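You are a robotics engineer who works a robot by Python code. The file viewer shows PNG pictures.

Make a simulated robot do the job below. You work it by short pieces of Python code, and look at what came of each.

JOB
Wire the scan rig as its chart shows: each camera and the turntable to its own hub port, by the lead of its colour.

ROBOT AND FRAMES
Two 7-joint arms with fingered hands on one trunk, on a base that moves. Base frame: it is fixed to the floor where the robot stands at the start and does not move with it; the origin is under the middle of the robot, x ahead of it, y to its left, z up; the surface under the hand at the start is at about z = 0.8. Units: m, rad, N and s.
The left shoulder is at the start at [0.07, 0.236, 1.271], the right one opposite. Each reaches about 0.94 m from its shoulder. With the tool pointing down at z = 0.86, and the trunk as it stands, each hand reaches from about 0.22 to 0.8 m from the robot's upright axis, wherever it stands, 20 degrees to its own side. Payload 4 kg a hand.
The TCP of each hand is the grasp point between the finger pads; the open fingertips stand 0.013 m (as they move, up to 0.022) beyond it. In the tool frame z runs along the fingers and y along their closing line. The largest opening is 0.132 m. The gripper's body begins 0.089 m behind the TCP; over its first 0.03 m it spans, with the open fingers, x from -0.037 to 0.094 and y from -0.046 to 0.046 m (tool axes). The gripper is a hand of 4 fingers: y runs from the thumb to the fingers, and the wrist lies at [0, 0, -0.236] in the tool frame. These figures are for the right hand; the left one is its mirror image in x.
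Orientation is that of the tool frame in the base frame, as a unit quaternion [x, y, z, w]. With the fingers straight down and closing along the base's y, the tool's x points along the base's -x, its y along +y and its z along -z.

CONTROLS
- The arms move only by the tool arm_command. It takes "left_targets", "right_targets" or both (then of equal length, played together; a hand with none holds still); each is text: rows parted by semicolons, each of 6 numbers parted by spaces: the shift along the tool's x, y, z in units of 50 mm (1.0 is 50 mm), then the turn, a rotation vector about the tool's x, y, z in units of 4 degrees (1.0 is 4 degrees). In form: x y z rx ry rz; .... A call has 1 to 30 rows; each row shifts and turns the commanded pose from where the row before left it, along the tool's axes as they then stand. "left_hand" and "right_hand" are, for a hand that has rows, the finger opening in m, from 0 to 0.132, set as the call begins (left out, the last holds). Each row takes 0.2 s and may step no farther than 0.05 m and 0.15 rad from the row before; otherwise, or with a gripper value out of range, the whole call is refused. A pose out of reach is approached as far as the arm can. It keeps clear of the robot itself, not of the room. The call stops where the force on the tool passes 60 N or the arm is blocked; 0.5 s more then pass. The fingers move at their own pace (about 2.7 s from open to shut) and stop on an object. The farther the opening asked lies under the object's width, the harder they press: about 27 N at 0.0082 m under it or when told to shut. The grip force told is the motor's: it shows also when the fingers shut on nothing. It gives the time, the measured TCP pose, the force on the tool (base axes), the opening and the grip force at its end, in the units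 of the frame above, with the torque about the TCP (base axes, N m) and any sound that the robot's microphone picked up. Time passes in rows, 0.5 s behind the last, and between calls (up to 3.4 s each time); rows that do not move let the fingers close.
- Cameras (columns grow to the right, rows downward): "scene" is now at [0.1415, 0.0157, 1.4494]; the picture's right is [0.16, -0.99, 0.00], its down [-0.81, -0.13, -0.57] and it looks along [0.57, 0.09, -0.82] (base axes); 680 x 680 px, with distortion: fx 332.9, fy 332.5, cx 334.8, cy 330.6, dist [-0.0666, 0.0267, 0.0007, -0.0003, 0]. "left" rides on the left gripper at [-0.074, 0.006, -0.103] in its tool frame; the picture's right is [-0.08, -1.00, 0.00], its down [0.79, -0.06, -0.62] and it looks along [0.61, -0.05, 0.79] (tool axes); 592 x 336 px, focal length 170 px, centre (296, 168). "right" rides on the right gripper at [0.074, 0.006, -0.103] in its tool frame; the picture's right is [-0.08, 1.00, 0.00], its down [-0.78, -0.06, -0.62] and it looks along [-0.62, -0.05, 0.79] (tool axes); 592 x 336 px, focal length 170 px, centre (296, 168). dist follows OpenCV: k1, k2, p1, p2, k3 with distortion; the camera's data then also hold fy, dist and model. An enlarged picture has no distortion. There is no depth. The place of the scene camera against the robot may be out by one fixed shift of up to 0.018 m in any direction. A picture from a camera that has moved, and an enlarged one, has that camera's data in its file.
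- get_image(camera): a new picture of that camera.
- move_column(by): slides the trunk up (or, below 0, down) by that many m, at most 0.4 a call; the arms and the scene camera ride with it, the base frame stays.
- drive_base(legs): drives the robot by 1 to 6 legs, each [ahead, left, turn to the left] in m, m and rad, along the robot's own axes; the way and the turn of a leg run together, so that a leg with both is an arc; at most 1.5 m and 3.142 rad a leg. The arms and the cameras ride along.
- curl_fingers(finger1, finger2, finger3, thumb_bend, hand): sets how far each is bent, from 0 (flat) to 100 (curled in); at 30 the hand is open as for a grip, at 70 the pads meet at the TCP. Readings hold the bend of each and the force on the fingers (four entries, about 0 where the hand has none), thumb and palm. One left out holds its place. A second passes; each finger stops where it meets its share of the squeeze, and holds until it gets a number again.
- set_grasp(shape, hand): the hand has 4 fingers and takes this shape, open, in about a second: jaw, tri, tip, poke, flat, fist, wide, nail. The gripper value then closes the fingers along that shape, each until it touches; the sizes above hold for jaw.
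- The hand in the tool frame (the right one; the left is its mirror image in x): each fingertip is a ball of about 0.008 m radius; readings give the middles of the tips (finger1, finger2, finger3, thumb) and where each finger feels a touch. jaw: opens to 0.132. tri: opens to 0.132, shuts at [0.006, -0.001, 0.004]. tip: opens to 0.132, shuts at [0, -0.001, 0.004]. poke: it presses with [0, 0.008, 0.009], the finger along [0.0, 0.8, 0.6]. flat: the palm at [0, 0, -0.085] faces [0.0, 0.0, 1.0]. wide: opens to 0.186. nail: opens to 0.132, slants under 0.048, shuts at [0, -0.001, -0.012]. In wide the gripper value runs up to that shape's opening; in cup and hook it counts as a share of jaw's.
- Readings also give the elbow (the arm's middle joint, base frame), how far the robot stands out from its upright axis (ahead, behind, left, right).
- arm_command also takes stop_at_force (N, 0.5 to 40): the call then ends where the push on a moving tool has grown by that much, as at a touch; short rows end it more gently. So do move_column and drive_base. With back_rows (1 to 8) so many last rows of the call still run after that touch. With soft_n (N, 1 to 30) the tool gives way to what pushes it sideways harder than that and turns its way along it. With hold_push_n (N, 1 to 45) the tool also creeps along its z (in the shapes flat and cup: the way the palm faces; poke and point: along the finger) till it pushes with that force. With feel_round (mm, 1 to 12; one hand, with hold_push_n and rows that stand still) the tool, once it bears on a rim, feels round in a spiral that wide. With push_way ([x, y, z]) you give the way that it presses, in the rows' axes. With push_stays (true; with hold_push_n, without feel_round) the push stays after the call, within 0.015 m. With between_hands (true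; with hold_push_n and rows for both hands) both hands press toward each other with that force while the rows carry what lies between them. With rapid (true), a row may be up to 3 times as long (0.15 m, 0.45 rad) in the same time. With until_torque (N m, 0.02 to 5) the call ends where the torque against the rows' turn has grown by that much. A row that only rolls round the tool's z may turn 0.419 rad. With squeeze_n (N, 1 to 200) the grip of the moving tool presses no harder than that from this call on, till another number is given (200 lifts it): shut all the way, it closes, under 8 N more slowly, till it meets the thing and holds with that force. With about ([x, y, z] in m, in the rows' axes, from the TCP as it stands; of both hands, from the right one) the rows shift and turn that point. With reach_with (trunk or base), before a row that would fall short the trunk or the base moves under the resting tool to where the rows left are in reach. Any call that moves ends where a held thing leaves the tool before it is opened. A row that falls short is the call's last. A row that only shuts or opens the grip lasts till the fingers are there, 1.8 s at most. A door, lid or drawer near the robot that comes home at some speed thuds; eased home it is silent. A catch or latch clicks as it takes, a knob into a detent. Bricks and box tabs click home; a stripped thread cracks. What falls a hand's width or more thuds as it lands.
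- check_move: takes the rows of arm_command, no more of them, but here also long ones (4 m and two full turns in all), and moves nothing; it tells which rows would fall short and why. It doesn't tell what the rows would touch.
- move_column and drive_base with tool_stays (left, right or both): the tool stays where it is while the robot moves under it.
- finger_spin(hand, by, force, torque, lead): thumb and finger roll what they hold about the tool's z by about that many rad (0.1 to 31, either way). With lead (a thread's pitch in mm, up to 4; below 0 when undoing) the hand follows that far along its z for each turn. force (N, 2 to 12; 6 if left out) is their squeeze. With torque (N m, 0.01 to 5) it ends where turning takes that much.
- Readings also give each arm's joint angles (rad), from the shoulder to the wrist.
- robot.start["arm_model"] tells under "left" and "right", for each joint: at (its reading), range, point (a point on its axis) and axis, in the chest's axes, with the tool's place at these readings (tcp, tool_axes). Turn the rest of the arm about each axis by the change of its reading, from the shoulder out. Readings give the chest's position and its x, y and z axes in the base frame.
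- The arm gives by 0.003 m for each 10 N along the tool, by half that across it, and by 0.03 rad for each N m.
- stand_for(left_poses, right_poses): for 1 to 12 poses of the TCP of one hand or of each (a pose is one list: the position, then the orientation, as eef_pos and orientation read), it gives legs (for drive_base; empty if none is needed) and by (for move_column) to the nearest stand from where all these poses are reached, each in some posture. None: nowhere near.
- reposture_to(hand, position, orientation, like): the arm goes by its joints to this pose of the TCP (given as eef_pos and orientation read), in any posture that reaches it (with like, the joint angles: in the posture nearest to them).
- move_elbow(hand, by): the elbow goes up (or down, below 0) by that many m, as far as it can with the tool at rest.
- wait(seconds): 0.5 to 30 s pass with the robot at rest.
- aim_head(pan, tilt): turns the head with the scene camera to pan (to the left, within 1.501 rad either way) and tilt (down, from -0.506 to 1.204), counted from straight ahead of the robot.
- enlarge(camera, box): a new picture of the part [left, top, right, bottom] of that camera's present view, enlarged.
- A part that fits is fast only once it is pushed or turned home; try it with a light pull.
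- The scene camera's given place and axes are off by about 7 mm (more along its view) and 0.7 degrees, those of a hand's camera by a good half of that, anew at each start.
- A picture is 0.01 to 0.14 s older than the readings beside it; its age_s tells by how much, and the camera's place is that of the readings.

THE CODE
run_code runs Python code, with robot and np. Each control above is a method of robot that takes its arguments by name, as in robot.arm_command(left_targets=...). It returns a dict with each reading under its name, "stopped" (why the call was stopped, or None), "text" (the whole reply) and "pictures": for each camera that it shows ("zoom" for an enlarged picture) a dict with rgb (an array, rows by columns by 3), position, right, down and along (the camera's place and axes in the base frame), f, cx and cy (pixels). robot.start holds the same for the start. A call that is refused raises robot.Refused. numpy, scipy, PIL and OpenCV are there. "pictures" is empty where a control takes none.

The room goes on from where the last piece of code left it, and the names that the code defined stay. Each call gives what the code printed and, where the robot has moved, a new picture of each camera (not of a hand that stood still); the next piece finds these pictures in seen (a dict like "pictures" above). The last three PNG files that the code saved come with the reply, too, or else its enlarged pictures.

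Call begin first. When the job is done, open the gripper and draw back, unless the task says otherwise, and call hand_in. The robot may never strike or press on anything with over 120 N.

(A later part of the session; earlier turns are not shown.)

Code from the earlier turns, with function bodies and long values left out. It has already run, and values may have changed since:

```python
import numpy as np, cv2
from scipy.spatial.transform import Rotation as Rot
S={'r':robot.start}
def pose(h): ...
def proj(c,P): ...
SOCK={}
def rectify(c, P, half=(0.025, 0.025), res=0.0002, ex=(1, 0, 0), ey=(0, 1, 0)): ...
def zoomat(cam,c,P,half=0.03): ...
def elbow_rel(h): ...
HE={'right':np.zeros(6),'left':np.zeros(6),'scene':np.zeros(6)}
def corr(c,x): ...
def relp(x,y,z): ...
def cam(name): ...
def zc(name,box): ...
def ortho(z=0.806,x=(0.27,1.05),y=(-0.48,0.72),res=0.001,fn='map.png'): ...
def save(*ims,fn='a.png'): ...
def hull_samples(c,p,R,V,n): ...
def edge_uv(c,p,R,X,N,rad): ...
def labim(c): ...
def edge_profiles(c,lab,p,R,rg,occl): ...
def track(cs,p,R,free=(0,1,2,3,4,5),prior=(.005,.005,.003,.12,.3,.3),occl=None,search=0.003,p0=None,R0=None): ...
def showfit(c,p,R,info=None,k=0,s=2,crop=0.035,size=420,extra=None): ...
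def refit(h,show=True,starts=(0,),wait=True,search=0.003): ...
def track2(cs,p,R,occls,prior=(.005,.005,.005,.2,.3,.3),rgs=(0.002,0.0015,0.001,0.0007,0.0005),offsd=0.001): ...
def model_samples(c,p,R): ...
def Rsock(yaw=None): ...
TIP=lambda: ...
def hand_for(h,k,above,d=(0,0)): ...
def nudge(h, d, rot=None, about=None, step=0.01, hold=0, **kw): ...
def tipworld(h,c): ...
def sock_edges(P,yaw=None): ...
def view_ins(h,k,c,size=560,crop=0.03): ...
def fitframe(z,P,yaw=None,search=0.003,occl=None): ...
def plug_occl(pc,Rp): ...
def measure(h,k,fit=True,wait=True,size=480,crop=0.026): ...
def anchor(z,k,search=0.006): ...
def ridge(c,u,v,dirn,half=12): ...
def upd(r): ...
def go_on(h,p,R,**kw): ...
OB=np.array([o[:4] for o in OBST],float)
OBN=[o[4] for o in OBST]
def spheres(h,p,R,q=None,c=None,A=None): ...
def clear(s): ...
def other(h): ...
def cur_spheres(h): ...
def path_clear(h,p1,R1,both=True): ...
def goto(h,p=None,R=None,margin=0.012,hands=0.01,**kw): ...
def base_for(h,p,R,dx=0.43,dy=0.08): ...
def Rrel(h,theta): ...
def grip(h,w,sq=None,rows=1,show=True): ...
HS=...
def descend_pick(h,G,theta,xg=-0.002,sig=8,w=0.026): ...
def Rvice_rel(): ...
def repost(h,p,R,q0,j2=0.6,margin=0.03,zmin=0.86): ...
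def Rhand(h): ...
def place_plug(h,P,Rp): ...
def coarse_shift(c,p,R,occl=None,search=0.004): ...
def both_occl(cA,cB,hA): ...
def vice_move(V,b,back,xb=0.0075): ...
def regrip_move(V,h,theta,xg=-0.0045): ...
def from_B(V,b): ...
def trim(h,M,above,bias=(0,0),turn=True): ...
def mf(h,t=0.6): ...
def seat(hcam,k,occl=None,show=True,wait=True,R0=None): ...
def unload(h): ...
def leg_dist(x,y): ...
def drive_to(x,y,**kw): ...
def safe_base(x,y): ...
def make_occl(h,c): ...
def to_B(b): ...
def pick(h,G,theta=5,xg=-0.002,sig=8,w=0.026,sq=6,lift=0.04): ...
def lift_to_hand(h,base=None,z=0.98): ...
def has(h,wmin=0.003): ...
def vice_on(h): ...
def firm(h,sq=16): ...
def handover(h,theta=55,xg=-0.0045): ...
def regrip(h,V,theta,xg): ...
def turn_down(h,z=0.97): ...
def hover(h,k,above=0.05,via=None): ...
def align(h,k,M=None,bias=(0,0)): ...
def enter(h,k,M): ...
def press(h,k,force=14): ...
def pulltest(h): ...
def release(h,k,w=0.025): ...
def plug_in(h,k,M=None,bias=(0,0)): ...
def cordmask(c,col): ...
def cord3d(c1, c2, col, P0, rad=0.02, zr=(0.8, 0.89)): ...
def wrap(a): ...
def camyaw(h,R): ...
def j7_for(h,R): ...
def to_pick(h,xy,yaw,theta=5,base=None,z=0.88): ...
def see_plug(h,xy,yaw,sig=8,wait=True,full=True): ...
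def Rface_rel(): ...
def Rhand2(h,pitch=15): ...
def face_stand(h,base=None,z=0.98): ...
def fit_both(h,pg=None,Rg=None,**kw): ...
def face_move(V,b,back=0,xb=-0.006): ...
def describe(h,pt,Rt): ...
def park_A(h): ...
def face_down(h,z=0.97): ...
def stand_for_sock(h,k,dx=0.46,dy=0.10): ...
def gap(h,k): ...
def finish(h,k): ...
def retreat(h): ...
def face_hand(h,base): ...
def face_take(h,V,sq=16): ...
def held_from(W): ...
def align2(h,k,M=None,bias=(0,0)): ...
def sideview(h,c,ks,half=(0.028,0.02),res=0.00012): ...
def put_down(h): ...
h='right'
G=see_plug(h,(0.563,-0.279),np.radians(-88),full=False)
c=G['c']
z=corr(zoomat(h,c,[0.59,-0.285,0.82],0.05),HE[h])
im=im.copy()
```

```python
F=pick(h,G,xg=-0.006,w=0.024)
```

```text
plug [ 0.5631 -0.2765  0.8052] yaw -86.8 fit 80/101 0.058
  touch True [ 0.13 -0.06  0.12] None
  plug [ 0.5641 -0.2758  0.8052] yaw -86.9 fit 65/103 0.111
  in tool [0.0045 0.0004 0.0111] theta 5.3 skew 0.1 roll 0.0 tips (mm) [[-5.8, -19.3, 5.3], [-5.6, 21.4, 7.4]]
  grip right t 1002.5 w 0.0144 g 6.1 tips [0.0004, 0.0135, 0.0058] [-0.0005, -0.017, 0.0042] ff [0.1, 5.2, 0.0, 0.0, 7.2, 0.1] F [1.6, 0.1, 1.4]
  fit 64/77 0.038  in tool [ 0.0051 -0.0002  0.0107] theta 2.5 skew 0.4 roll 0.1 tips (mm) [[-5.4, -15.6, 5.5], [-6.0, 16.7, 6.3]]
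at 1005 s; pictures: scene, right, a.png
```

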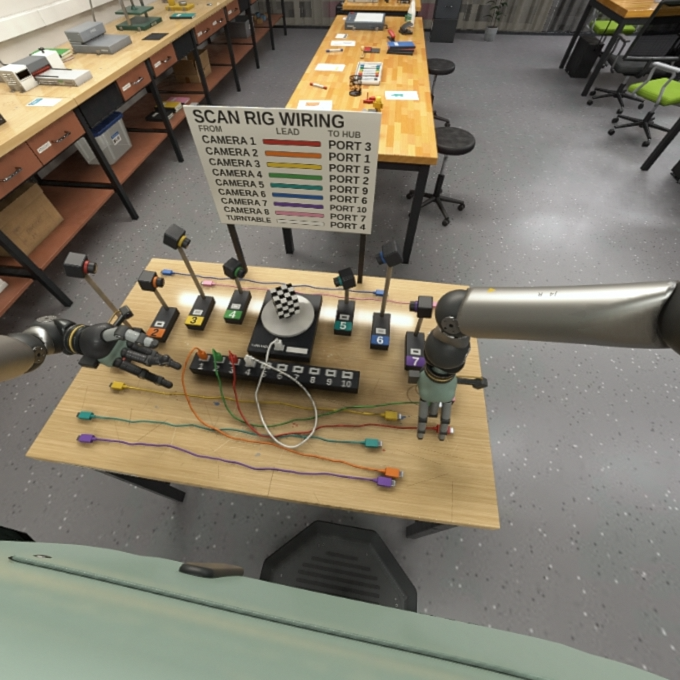

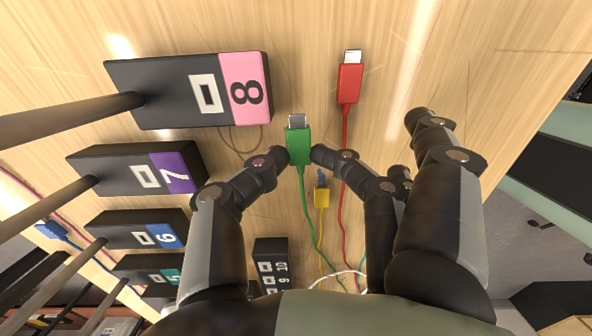

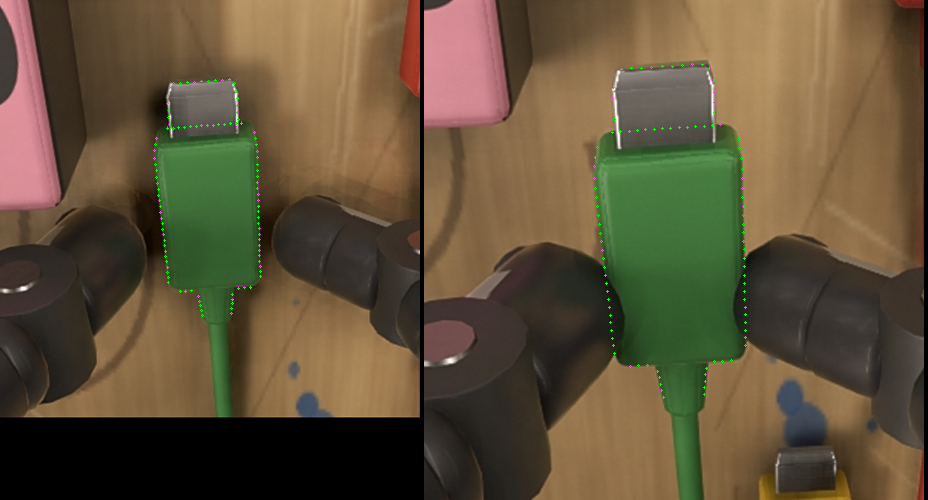

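```python
def Rz(deg): return Rot.from_euler('z',np.radians(deg))
goto(h,*place_plug(h,[0.53,-0.24,0.89],Rz(-88)),step=0.012)
goto(h,*place_plug(h,[0.50,-0.20,0.96],Rz(-90)),step=0.015)
drive_to(-0.10,-0.05)
goto(h,*place_plug(h,relp(0.45,-0.06,0.97),Rz(-180)),step=0.02,astep=0.08)
F=refit(h); print(np.round(S['r'][h+'_joint angles'],2),elbow_rel(h))
```

```text
base [-0.0947, -0.0475, 0.004] None
  fit 54/75 0.072  in tool [0.0048 0.     0.0108] theta 0.3 skew 0.2 roll 3.7 tips (mm) [[-4.7, -14.6, 7.4], [-5.3, 15.8, 7.7]]
[ 1.52  0.33 -1.89  1.74 -1.25 -0.06  1.39] [ 0.4038  0.3229 -0.025 ]
at 1017 s; pictures: scene, right, left, a.png
```

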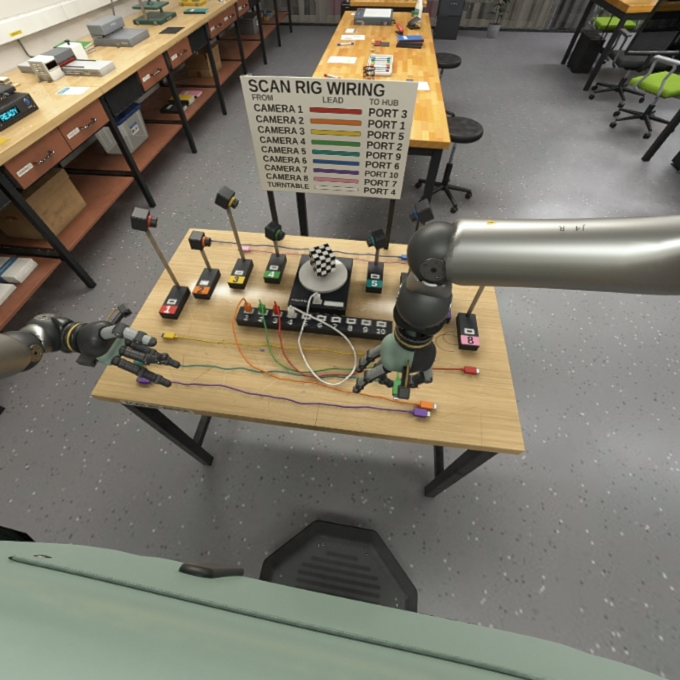

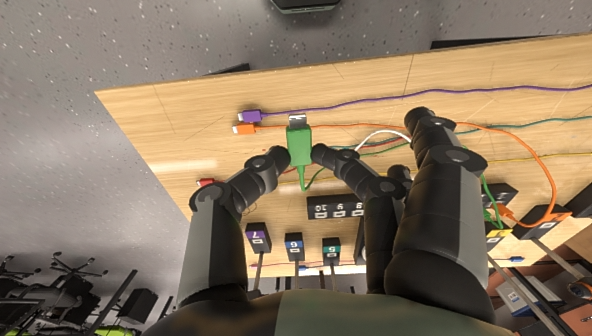

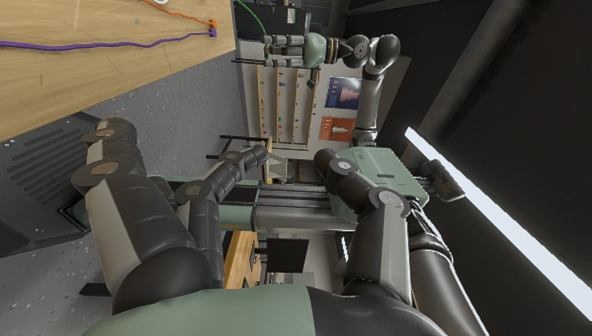

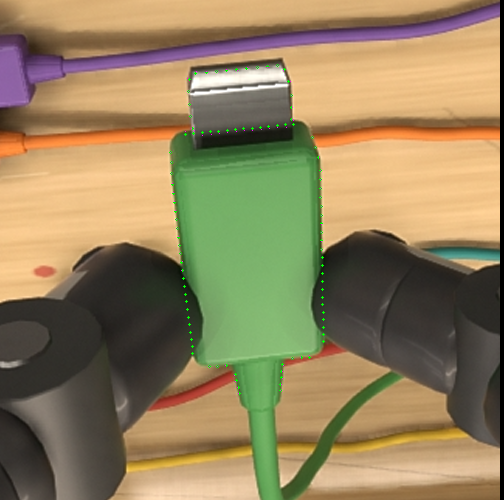

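```python
drive_to(-0.13,0.28)
goto(h,*place_plug(h,relp(0.48,0.0,0.98),Rz(90)),step=0.02,astep=0.08)
F=refit(h); print(np.round(S['r'][h+'_joint angles'],2),elbow_rel(h))
```

```text
base [-0.1307, 0.2764, -0.001] None
  fit 59/74 0.027  in tool [ 0.0051 -0.      0.0104] theta -0.1 skew 0.7 roll 2.2 tips (mm) [[-4.2, -15.3, 5.4], [-5.5, 16.3, 7.7]]
[ 1.48  0.22 -1.8   1.68 -1.31 -0.18  3.02] [ 0.4094  0.2807 -0.0392]
at 1027 s; pictures: scene, right, left, a.png
```

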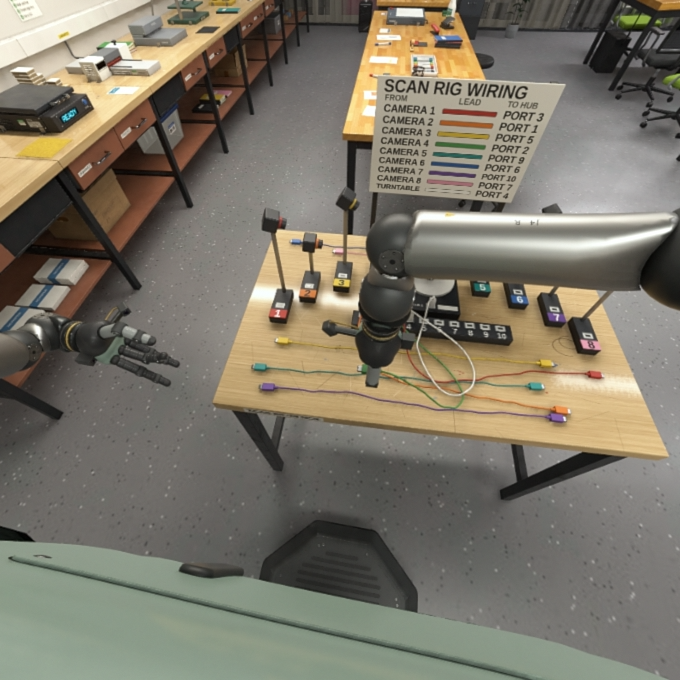

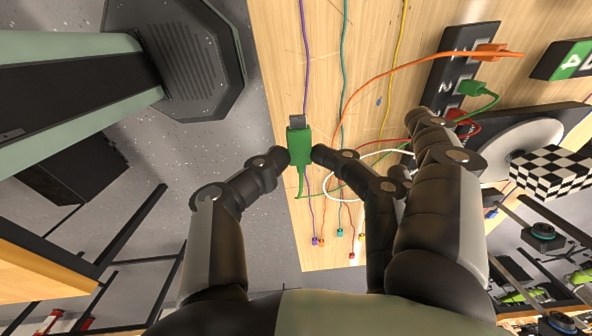

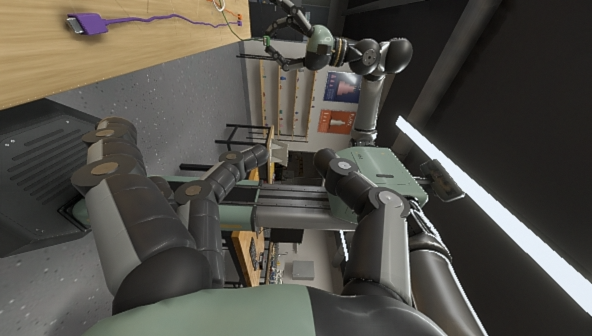

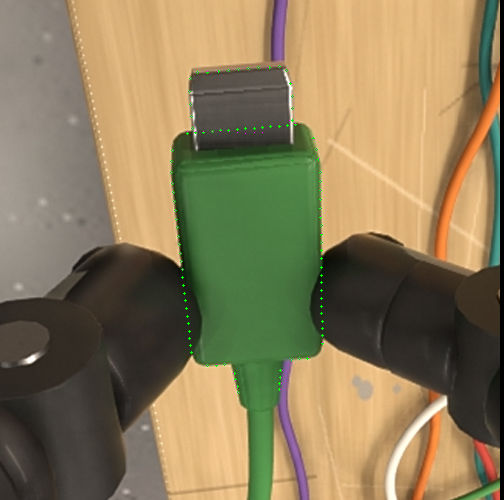

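```python
print([j['range'] for j in robot.start['arm_model']['right']['joints']] if 'joints' in robot.start['arm_model']['right'] else robot.start['arm_model']['right'].keys())
V=handover(h,theta=48)
```

```text
dict_keys(['at', 'range', 'point', 'axis', 'slides', 'tcp', 'tool_axes'])
   start 0 0.73 0.032  in tool [ 0.0051 -0.0001  0.0105] theta -0.1 skew 0.6 roll 1.9 tips (mm) [[-4.2, -15.4, 5.4], [-5.4, 16.2, 7.9]]
   start 10 0.81 0.045  in tool [ 0.0053 -0.0001  0.0105] theta 2.3 skew 0.6 roll 1.8 tips (mm) [[-4.6, -15.4, 5.2], [-6.0, 16.2, 7.7]]
   start -10 0.66 0.065  in tool [0.0027 0.0001 0.0117] theta -11.5 skew 0.3 roll 0.0 tips (mm) [[-0.7, -15.3, 6.3], [-1.0, 16.2, 9.9]]
  fit 62/77 0.045  in tool [ 0.0053 -0.0001  0.0105] theta 2.3 skew 0.6 roll 1.8 tips (mm) [[-4.6, -15.4, 5.2], [-6.0, 16.2, 7.7]]
  two views 113 [76, 65] 0.036 offset [-1.6 -1.9 -2.3]  in tool [ 0.0045 -0.0002  0.0114] theta 1.9 skew 0.4 roll 1.7 tips (mm) [[-3.9, -15.4, 6.1], [-5.1, 16.2, 8.6]]
  shift [ 0.2  0.  -7.2]
  fit 75/78 0.027  in tool [ 0.0052 -0.0003  0.0058] theta 48.1 skew 0.0 roll 0.2 tips (mm) [[-4.5, -14.3, -3.6], [-5.3, 16.8, -1.9]]
  two views 124 [79, 55] 0.054 offset [-0.7 -2.1  0.9]  in tool [ 0.0051 -0.0003  0.0059] theta 47.3 skew 0.0 roll 0.6 tips (mm) [[-4.5, -14.4, -3.3], [-5.3, 16.7, -1.8]]
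  two views 126 [79, 56] 0.054 offset [-1.1 -2.8  1. ]  in tool [0.005  0.0001 0.0056] theta 47.1 skew -1.1 roll 1.4 tips (mm) [[-4.5, -13.9, -3.2], [-5.0, 16.2, -2.0]]
  idle [0.0, 67.0, 8.0, 65.0] [0.0, 13.8, 0.0, 0.1, 13.8, 0.0]
at 1061 s; pictures: scene, right, a.png
```

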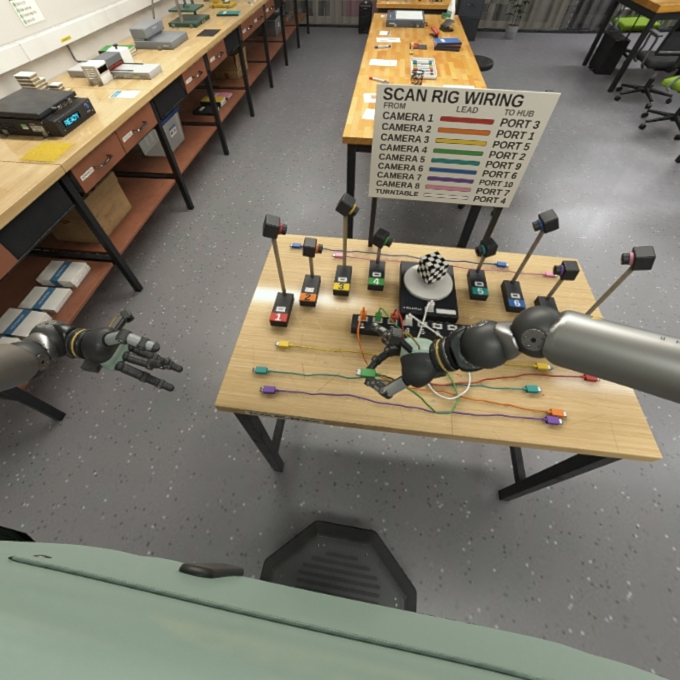

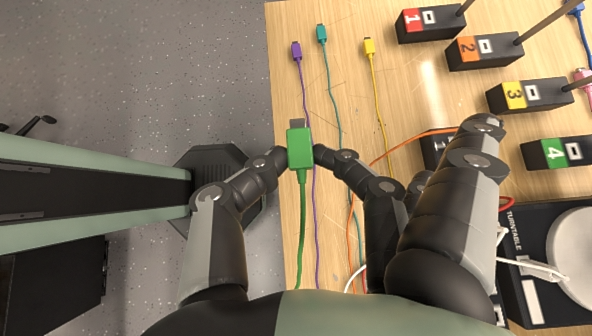

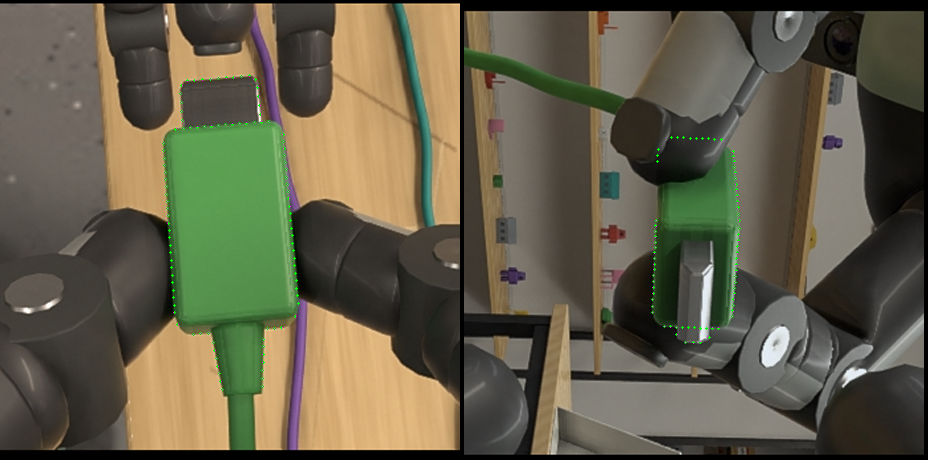

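```python
turn_down(h); k='c4'; print(stand_for_sock(h,k),np.round(S['r'][h+'_joint angles'],2),elbow_rel(h))
for ab in (0.08,0.03,0,-0.009):
    p,R=hand_for(h,k,ab); s=spheres(h,p,R); print(ab,clear(s),(s[:,2]-s[:,3]).min())
```

```text
(np.float64(0.07), np.float64(0.32)) [ 1.52  0.42 -2.29  2.   -0.66 -1.05  1.28] [ 0.3912  0.3573 -0.0313]
0.08 (np.float64(0.0027008095762815643), 'post3', np.int64(11)) 0.9231693325491521
0.03 (np.float64(0.002957045329540128), 'post3', np.int64(11)) 0.8731693325491522
0 (np.float64(0.002793897476547723), 'post3', np.int64(11)) 0.8431693325491522
-0.009 (np.float64(0.0033851842480136455), 'post3', np.int64(11)) 0.8341693325491522
at 1067 s; pictures: scene, right
```

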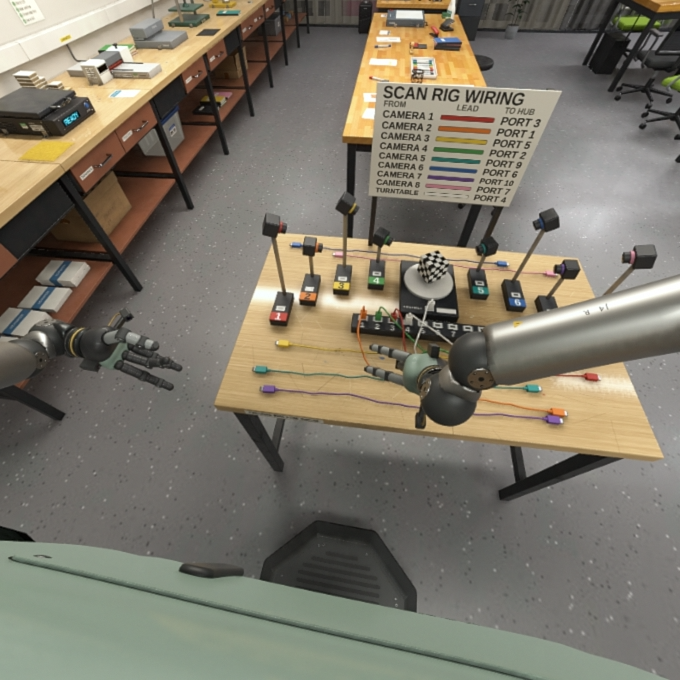

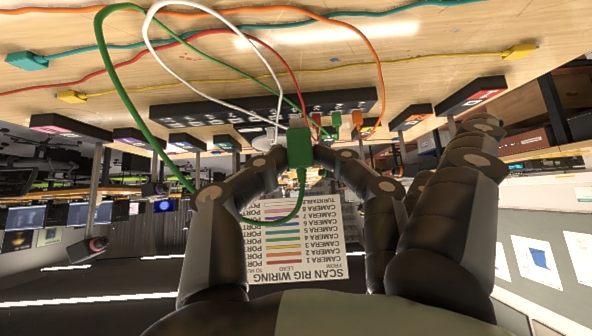

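```python
r=upd(robot.curl_fingers(finger3=24,hand=h)); print(r[h+'_bend'],r[h+'_fingertips'],r[h+'_finger forces']); print(HS)
F=refit(h,show=False)
drive_to(*stand_for_sock(h,k))
goto(h,*place_plug(h,[0.70,0.28,0.95],Rsock()),step=0.02)
```

```text
[0.0, 67.0, 12.0, 65.0] [[0.0228, 0.1047, -0.0135], [-0.0005, 0.014, 0.0049], [-0.0233, 0.0906, -0.0023], [0.0003, -0.0161, 0.0028]] [0.0, 13.8, 0.0, 0.0, 13.9, 0.0]
[[ 0.     0.02   0.005  0.011]
 [ 0.    -0.02   0.004  0.012]
 [ 0.     0.036 -0.008  0.011]
 [ 0.     0.058 -0.04   0.012]
 [ 0.     0.047 -0.065  0.012]
 [ 0.    -0.034 -0.01   0.012]
 [ 0.    -0.058 -0.04   0.014]
 [ 0.    -0.045 -0.08   0.017]
 [ 0.023  0.101 -0.01   0.011]
 [ 0.023  0.088 -0.03   0.011]
 [ 0.023  0.07  -0.058  0.012]
 [-0.023  0.101 -0.01   0.011]
 [-0.023  0.088 -0.03   0.011]
 [-0.023  0.07  -0.058  0.012]
 [ 0.     0.    -0.125  0.048]
 [ 0.     0.    -0.18   0.04 ]
 [ 0.     0.    -0.236  0.048]
 [ 0.076  0.006 -0.106  0.022]]
  fit 75/79 0.053  in tool [0.0052 0.0001 0.0057] theta 47.3 skew -1.4 roll 1.9 tips (mm) [[-4.8, -13.9, -3.2], [-5.0, 16.3, -2.2]]
base [0.068, 0.3214, -0.001] None
at 1074 s; pictures: scene, right, left, 1905_zoom.png
```

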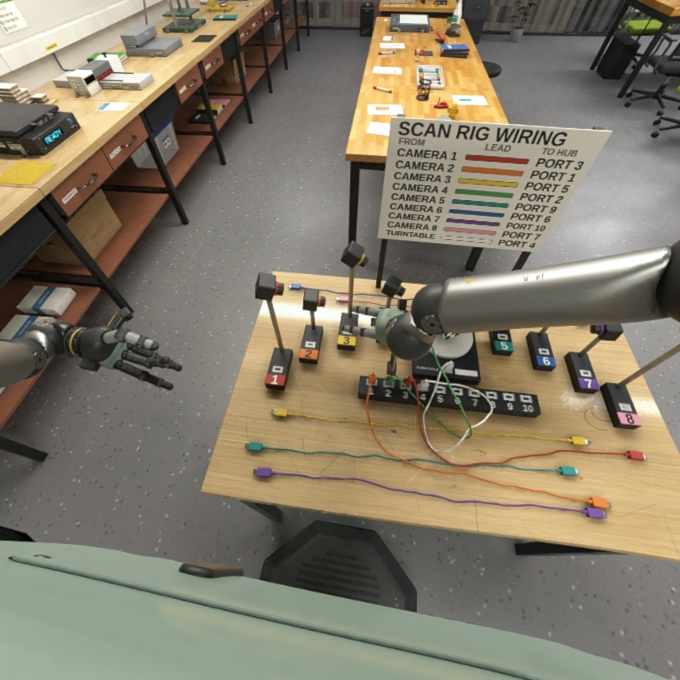

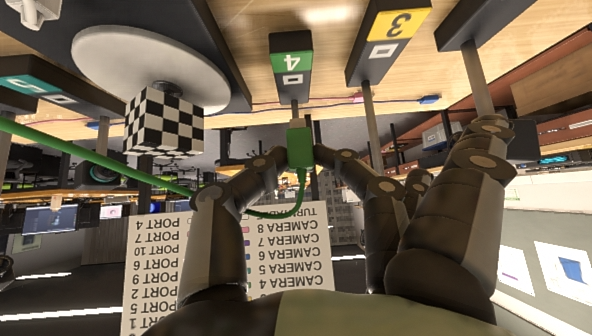

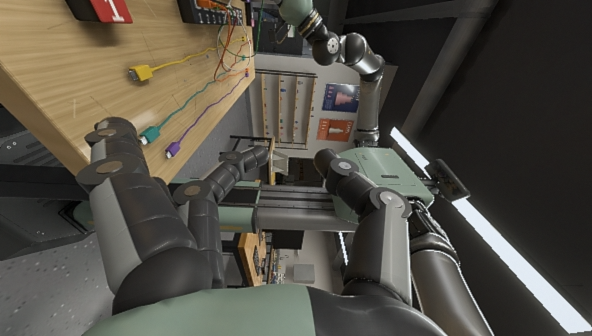

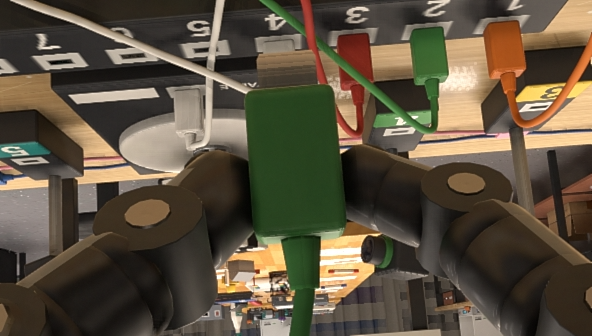

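```python
a=zc('scene',[350,330,530,490])['rgb']; b_=zc('left',[170,0,290,100])['rgb']; save(a,b_[::-1,::-1]); print(S['r'][h+'_bend'],mf(h,0.5))
```

```text
[0.0, 67.0, 12.0, 65.0] [-0.34  0.39 -0.25]
at 1074 s; pictures: scene, a.png
```

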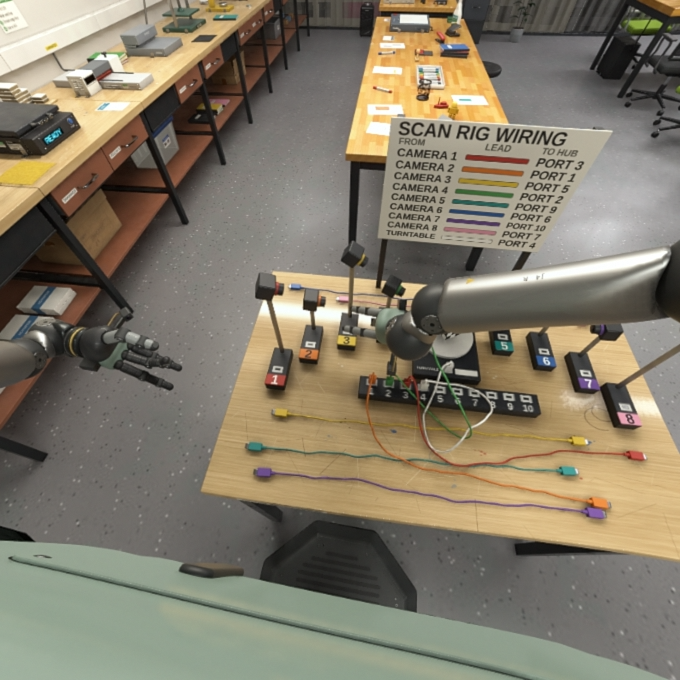

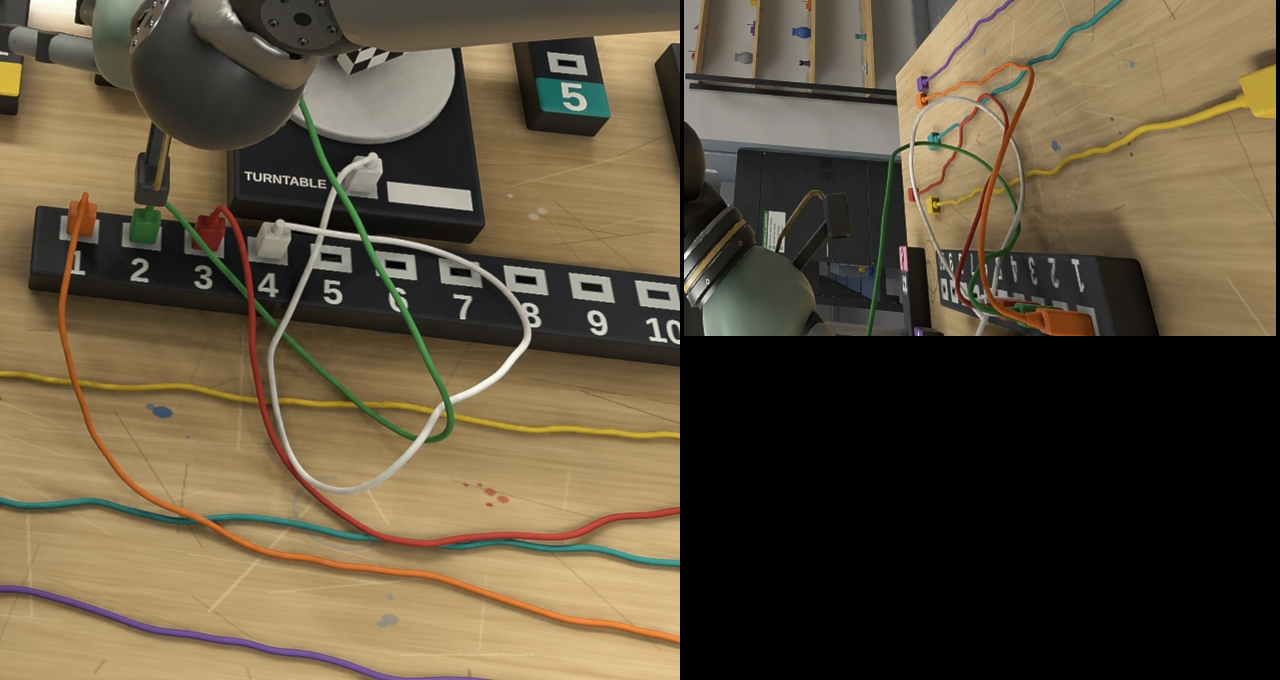

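```python
goto(h,*place_plug(h,[0.62,0.29,0.95],Rsock()),step=0.015)
drive_to(-0.10,0.48); print(mf(h,0.5),pose(h)[0])
a=zc('scene',[330,280,530,440])['rgb']; save(a)
```

```text
base [-0.1001, 0.4811, -0.003] None
[-0.12 -0.26  0.13] [0.4527 0.4511 0.9581]
at 1080 s; pictures: scene, right, left, a.png
```

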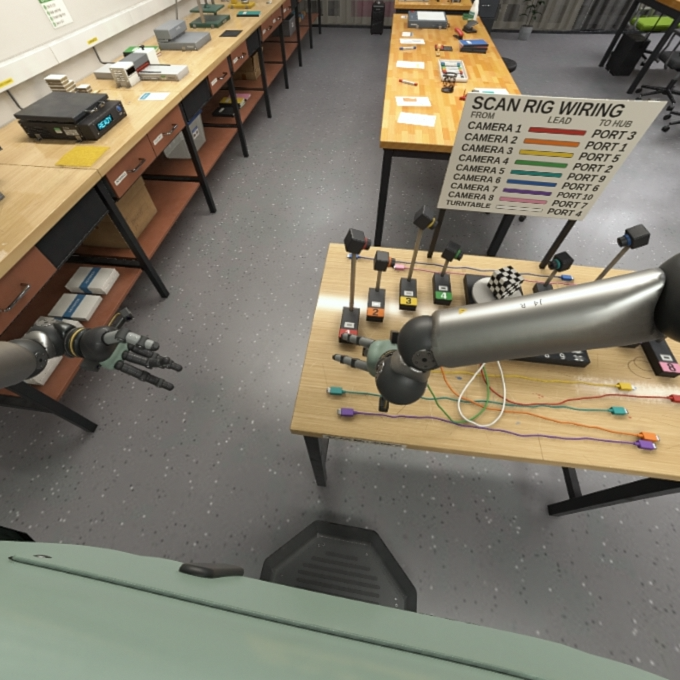

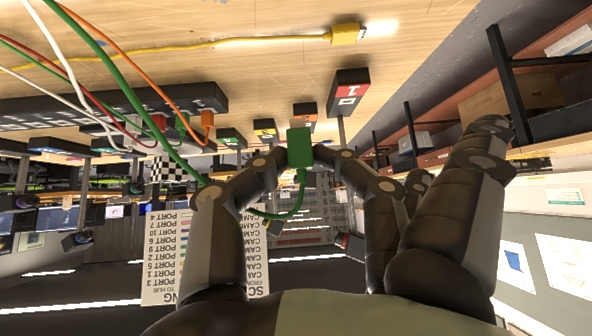

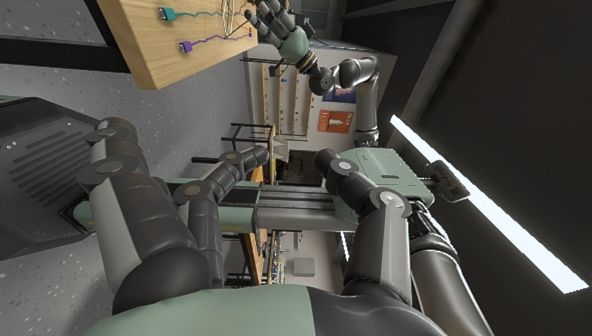

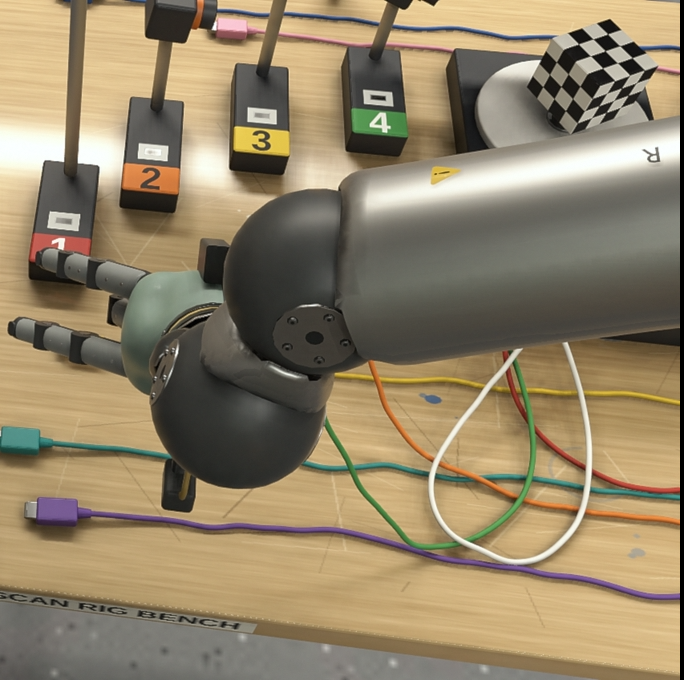

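```python
drive_to(-0.10,0.62); print(mf(h,0.5),pose(h)[0])
a=zc('scene',[400,300,600,460])['rgb']; b_=zc('right',[0,0,300,170])['rgb']; save(a,b_[::-1,::-1])
```

```text
base [-0.103, 0.622, 0.003] None
[ 0.09 -0.15 -0.38] [0.4524 0.5939 0.9586]
at 1082 s; pictures: scene, right, left, a.png
```

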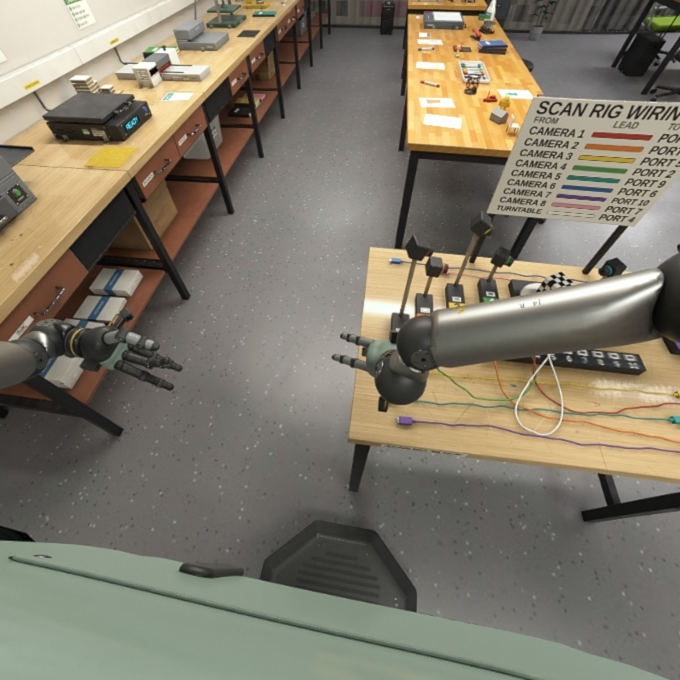

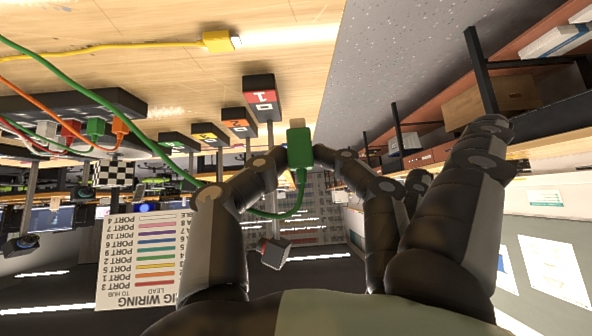

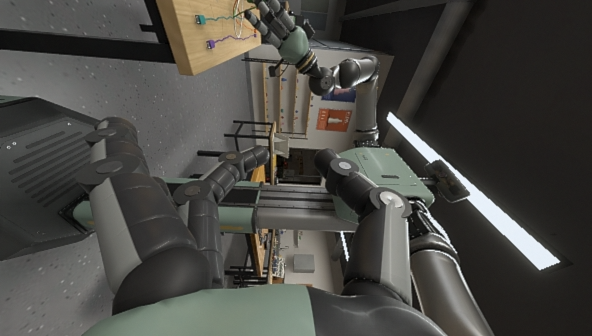

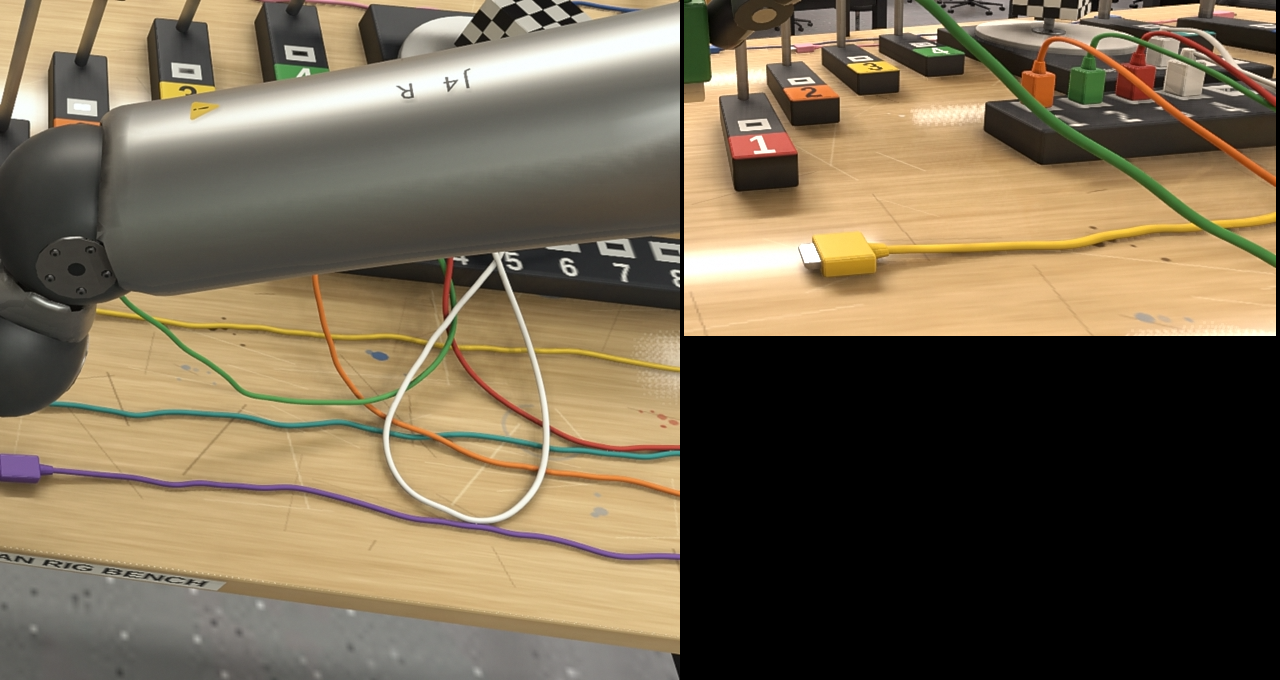

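```python
drive_to(-0.10,0.48); drive_to(0.068,0.32)
goto(h,*place_plug(h,[0.70,0.28,0.95],Rsock()),step=0.02)
r=upd(robot.curl_fingers(finger3=32,hand=h)); print(r[h+'_bend'],r[h+'_fingertips'])
goto(h,*hand_for(h,k,0.05,d=(-0.025,0)),step=0.015,margin=0.002)
M=measure(h,k); c=M['c']; z=corr(zoomat(h,c,SOCK[k]+[0,0.04,0.03],0.10),HE[h]); save(z['rgb'][::-1,::-1],M['im']); print(np.round(S['r'][h+'_joint angles'],2),elbow_rel(h))
```

```text
base [-0.096, 0.4765, 0.004] None
base [0.0595, 0.3255, -0.002] None
[0.0, 67.0, 15.0, 65.0] [[0.0232, 0.1049, -0.0147], [-0.0005, 0.014, 0.0049], [-0.0224, 0.0877, -0.0014], [0.0003, -0.0161, 0.0028]]
  fit 78/78 0.031  in tool [0.0055 0.0002 0.0052] theta 47.2 skew -1.7 roll 3.0 tips (mm) [[-4.7, -13.9, -3.5], [-4.8, 16.3, -3.0]]
  tip-slot mm [-23.6  -1.1  50.8] turn needed [0.4 0.3 1. ] | frame {'n': [18, 0, 18, 18], 'med': 0.034} [-0.2 -0.3  0.4] F [-0.1, -0.35, -0.5]
[ 1.35  0.18 -2.17  1.24 -0.44 -0.64  0.91] [ 0.3985  0.2732 -0.0955]
at 1092 s; pictures: scene, right, left, a.png
```

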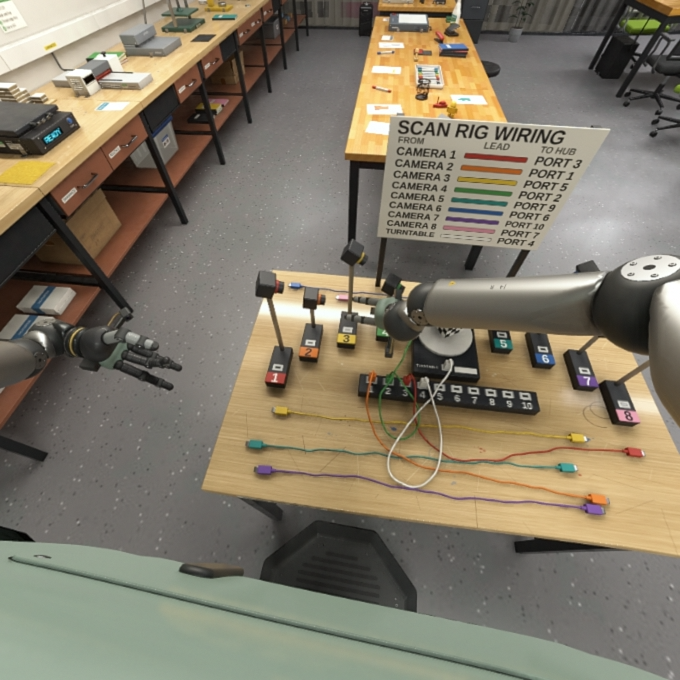

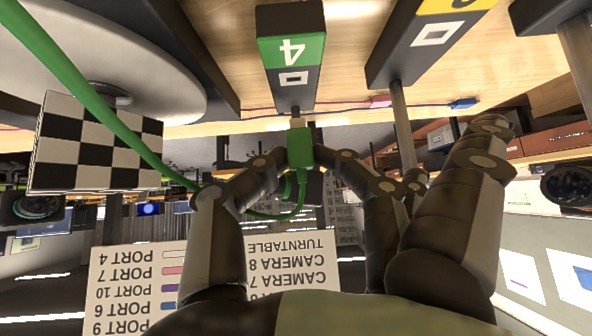

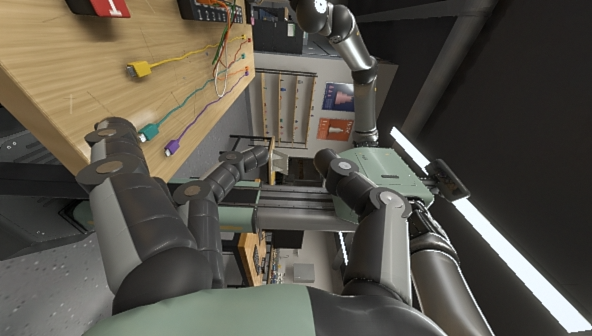

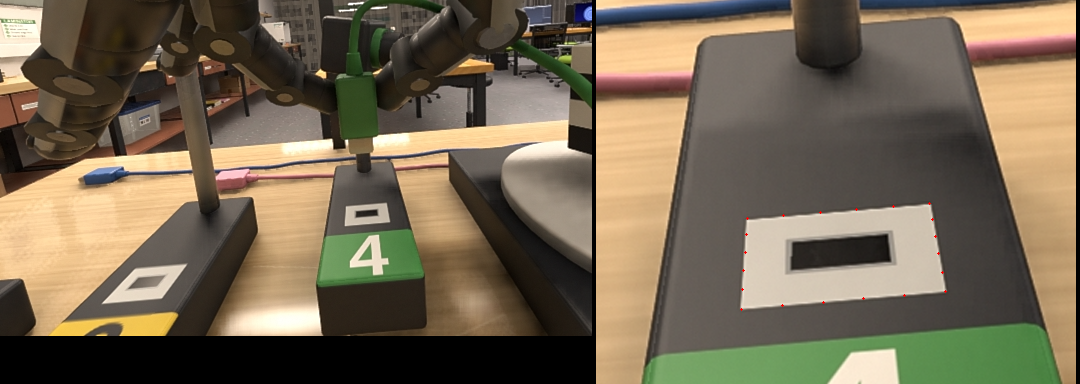

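```python
post3=OB[[i for i,n in enumerate(OBN) if n=='post3']]; print(post3[:2])
for ab in (0.05,-0.011):
    p,R=hand_for(h,k,ab); t=p+R.apply(np.array(S['r'][h+'_fingertips'])); print(ab,t.round(4),'to post axis',np.linalg.norm(t[:,:2]-post3[0,:2],axis=1).round(3))
im=c['rgb'].copy()
for q in proj(c,post3[:,:3]): cv2.circle(im,(int(q[0]),int(q[1])),2,(255,0,0),-1)
save(cv2.resize(im,None,fx=2,fy=2)[::-1,::-1])
```

```text
[[0.8114 0.391  0.835  0.006 ]
 [0.8114 0.391  0.847  0.006 ]]
0.05 [[0.753  0.3876 0.9087]
 [0.7912 0.2995 0.9077]
 [0.7963 0.3747 0.9308]
 [0.7917 0.2694 0.9079]] to post axis [0.059 0.094 0.022 0.123]
-0.011 [[0.753  0.3876 0.8477]
 [0.7912 0.2995 0.8467]
 [0.7963 0.3747 0.8698]
 [0.7917 0.2694 0.8469]] to post axis [0.059 0.094 0.022 0.123]
at 1092 s; pictures: a.png
```

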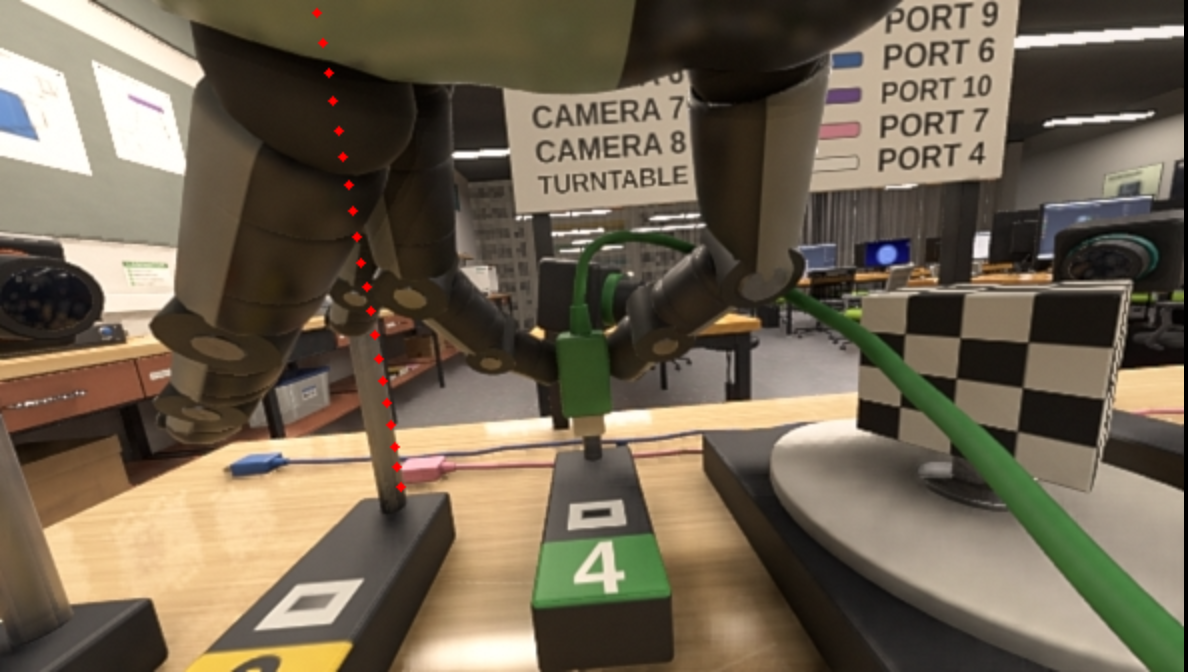

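```python
goto(h,*hand_for(h,k,0.025,d=(0,0)),step=0.01,margin=0.001); print(mf(h,0.5))
plug_in(h,k)
```

```text
[ 0.17 -0.03  0.14]
  fit 75/78 0.04  in tool [0.0053 0.0002 0.0055] theta 46.9 skew -1.6 roll 2.8 tips (mm) [[-4.8, -13.9, -3.1], [-5.0, 16.3, -2.6]]
  tip-slot mm [ 1.7  0.3 25.2] turn needed [-0.1 -0.3 -0.2] | frame {'n': [18, 0, 18, 18], 'med': 0.036} [-0.4 -0.2  1.3] F [0.13, 0.28, 0.23]
  fit 80/81 0.032  in tool [0.0052 0.0002 0.0057] theta 46.4 skew -1.7 roll 2.4 tips (mm) [[-4.9, -13.8, -3.0], [-5.0, 16.3, -2.2]]
  tip-slot mm [-1.  -0.1  9.3] turn needed [ 0.1 -1.  -0.6] | frame {'n': [18, 1, 18, 18], 'med': 0.028} [-1.5 -1.1 -0.4] F [-0.34, -0.12, -0.43]
  fit 74/77 0.033  in tool [0.0053 0.0001 0.0058] theta 47.8 skew -1.7 roll 2.0 tips (mm) [[-4.9, -13.8, -3.2], [-5.1, 16.3, -2.3]]
  tip-slot mm [1.2 0.1 2.3] turn needed [-0.   1.4 -0.5] | frame {'n': [18, 4, 18, 18], 'med': 0.019} [-1.5 -1.1  1.8] F [0.24, -0.04, -0.15]
  fit 75/78 0.042  in tool [0.0053 0.0002 0.0057] theta 47.5 skew -1.7 roll 2.2 tips (mm) [[-4.9, -13.8, -3.2], [-5.0, 16.3, -2.3]]
  tip-slot mm [0.2 0.8 2.2] turn needed [ 0.1  1.  -0.4] | frame {'n': [18, 4, 18, 18], 'med': 0.014} [-1.5 -0.5  0.7] F [-0.09, -0.06, -0.32]
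  fit 75/78 0.025  in tool [0.0053 0.0002 0.0058] theta 47.9 skew -1.7 roll 2.1 tips (mm) [[-4.9, -13.8, -3.2], [-5.0, 16.3, -2.3]]
  tip-slot mm [-0.1 -0.4  2.9] turn needed [ 0.1  1.4 -0.4] | frame {'n': [18, 3, 18, 18], 'med': 0.014} [-2.6 -0.3  0.4] F [-0.27, 0.11, -0.29]
  tip-slot mm [ 0.1 -0.2 -2.5] turn needed [ 0.   1.4 -0.4] | frame {'n': [18, 1, 18, 18], 'med': 0.013} [-1.3 -0.9  1.4] F [0.65, 0.43, 1.17]
  tip-slot mm [  1.5  -0.1 -10.5] turn needed [-0.1  1.8 -0.1] | frame {'n': [18, 2, 18, 4], 'med': 0.013} [-1.2 -1.4  0. ] F [0.94, 0.09, 12.13]
  pull [-0.09 -0.16 -2.25]
  tip-slot mm [  1.4   0.4 -10.6] turn needed [ 0.1  1.8 -0.3] | frame {'n': [18, 1, 18, 4], 'med': 0.015} [-1.7 -1.4  0.9] F [0.94, -1.98, 11.86]
at 1131 s; pictures: scene, right, a.png
```

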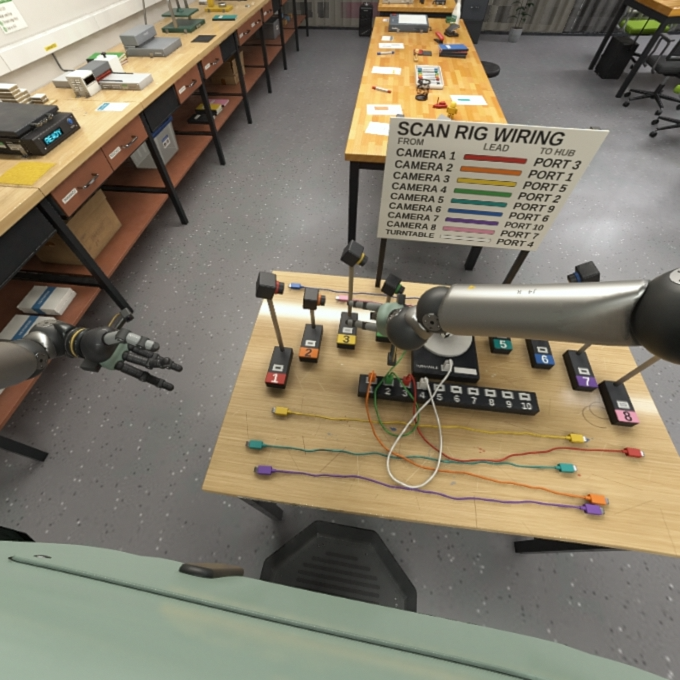

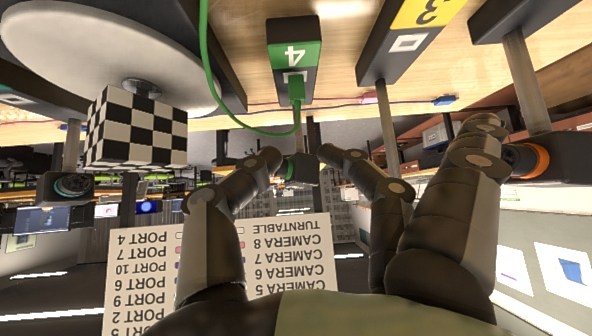

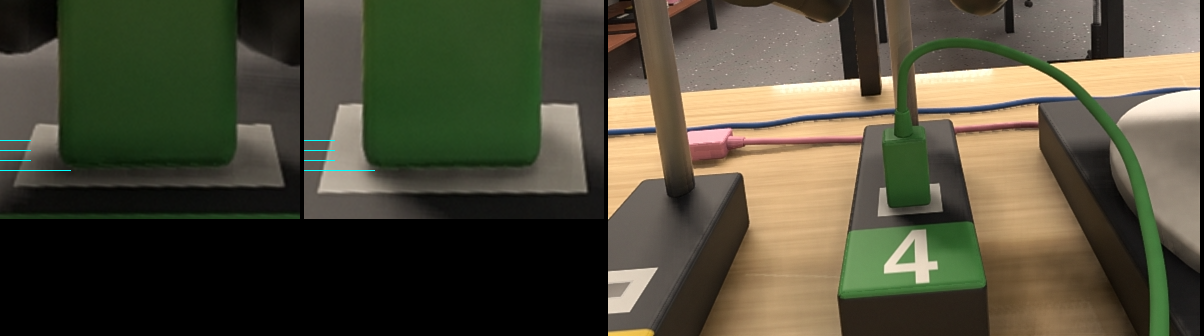

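```python
p,R=pose(h); goto(h,[0.66,0.27,0.98],R,step=0.02,margin=0.004); goto(h,[0.58,0.20,1.02],R)
drive_to(-0.02,0.12); goto(h,relp(0.50,-0.26,1.05),R)
o=ortho(x=(0.28,0.85),y=(-0.45,0.66)); c1=cam('scene'); zs=corr(zoomat('scene',c1,SOCK['p5'],0.09),HE['scene']); save(zs['rgb'])
```

```text
base [-0.0166, 0.1185, 0.0] None
at 1137 s; pictures: scene, right, left, map.png, a.png
```

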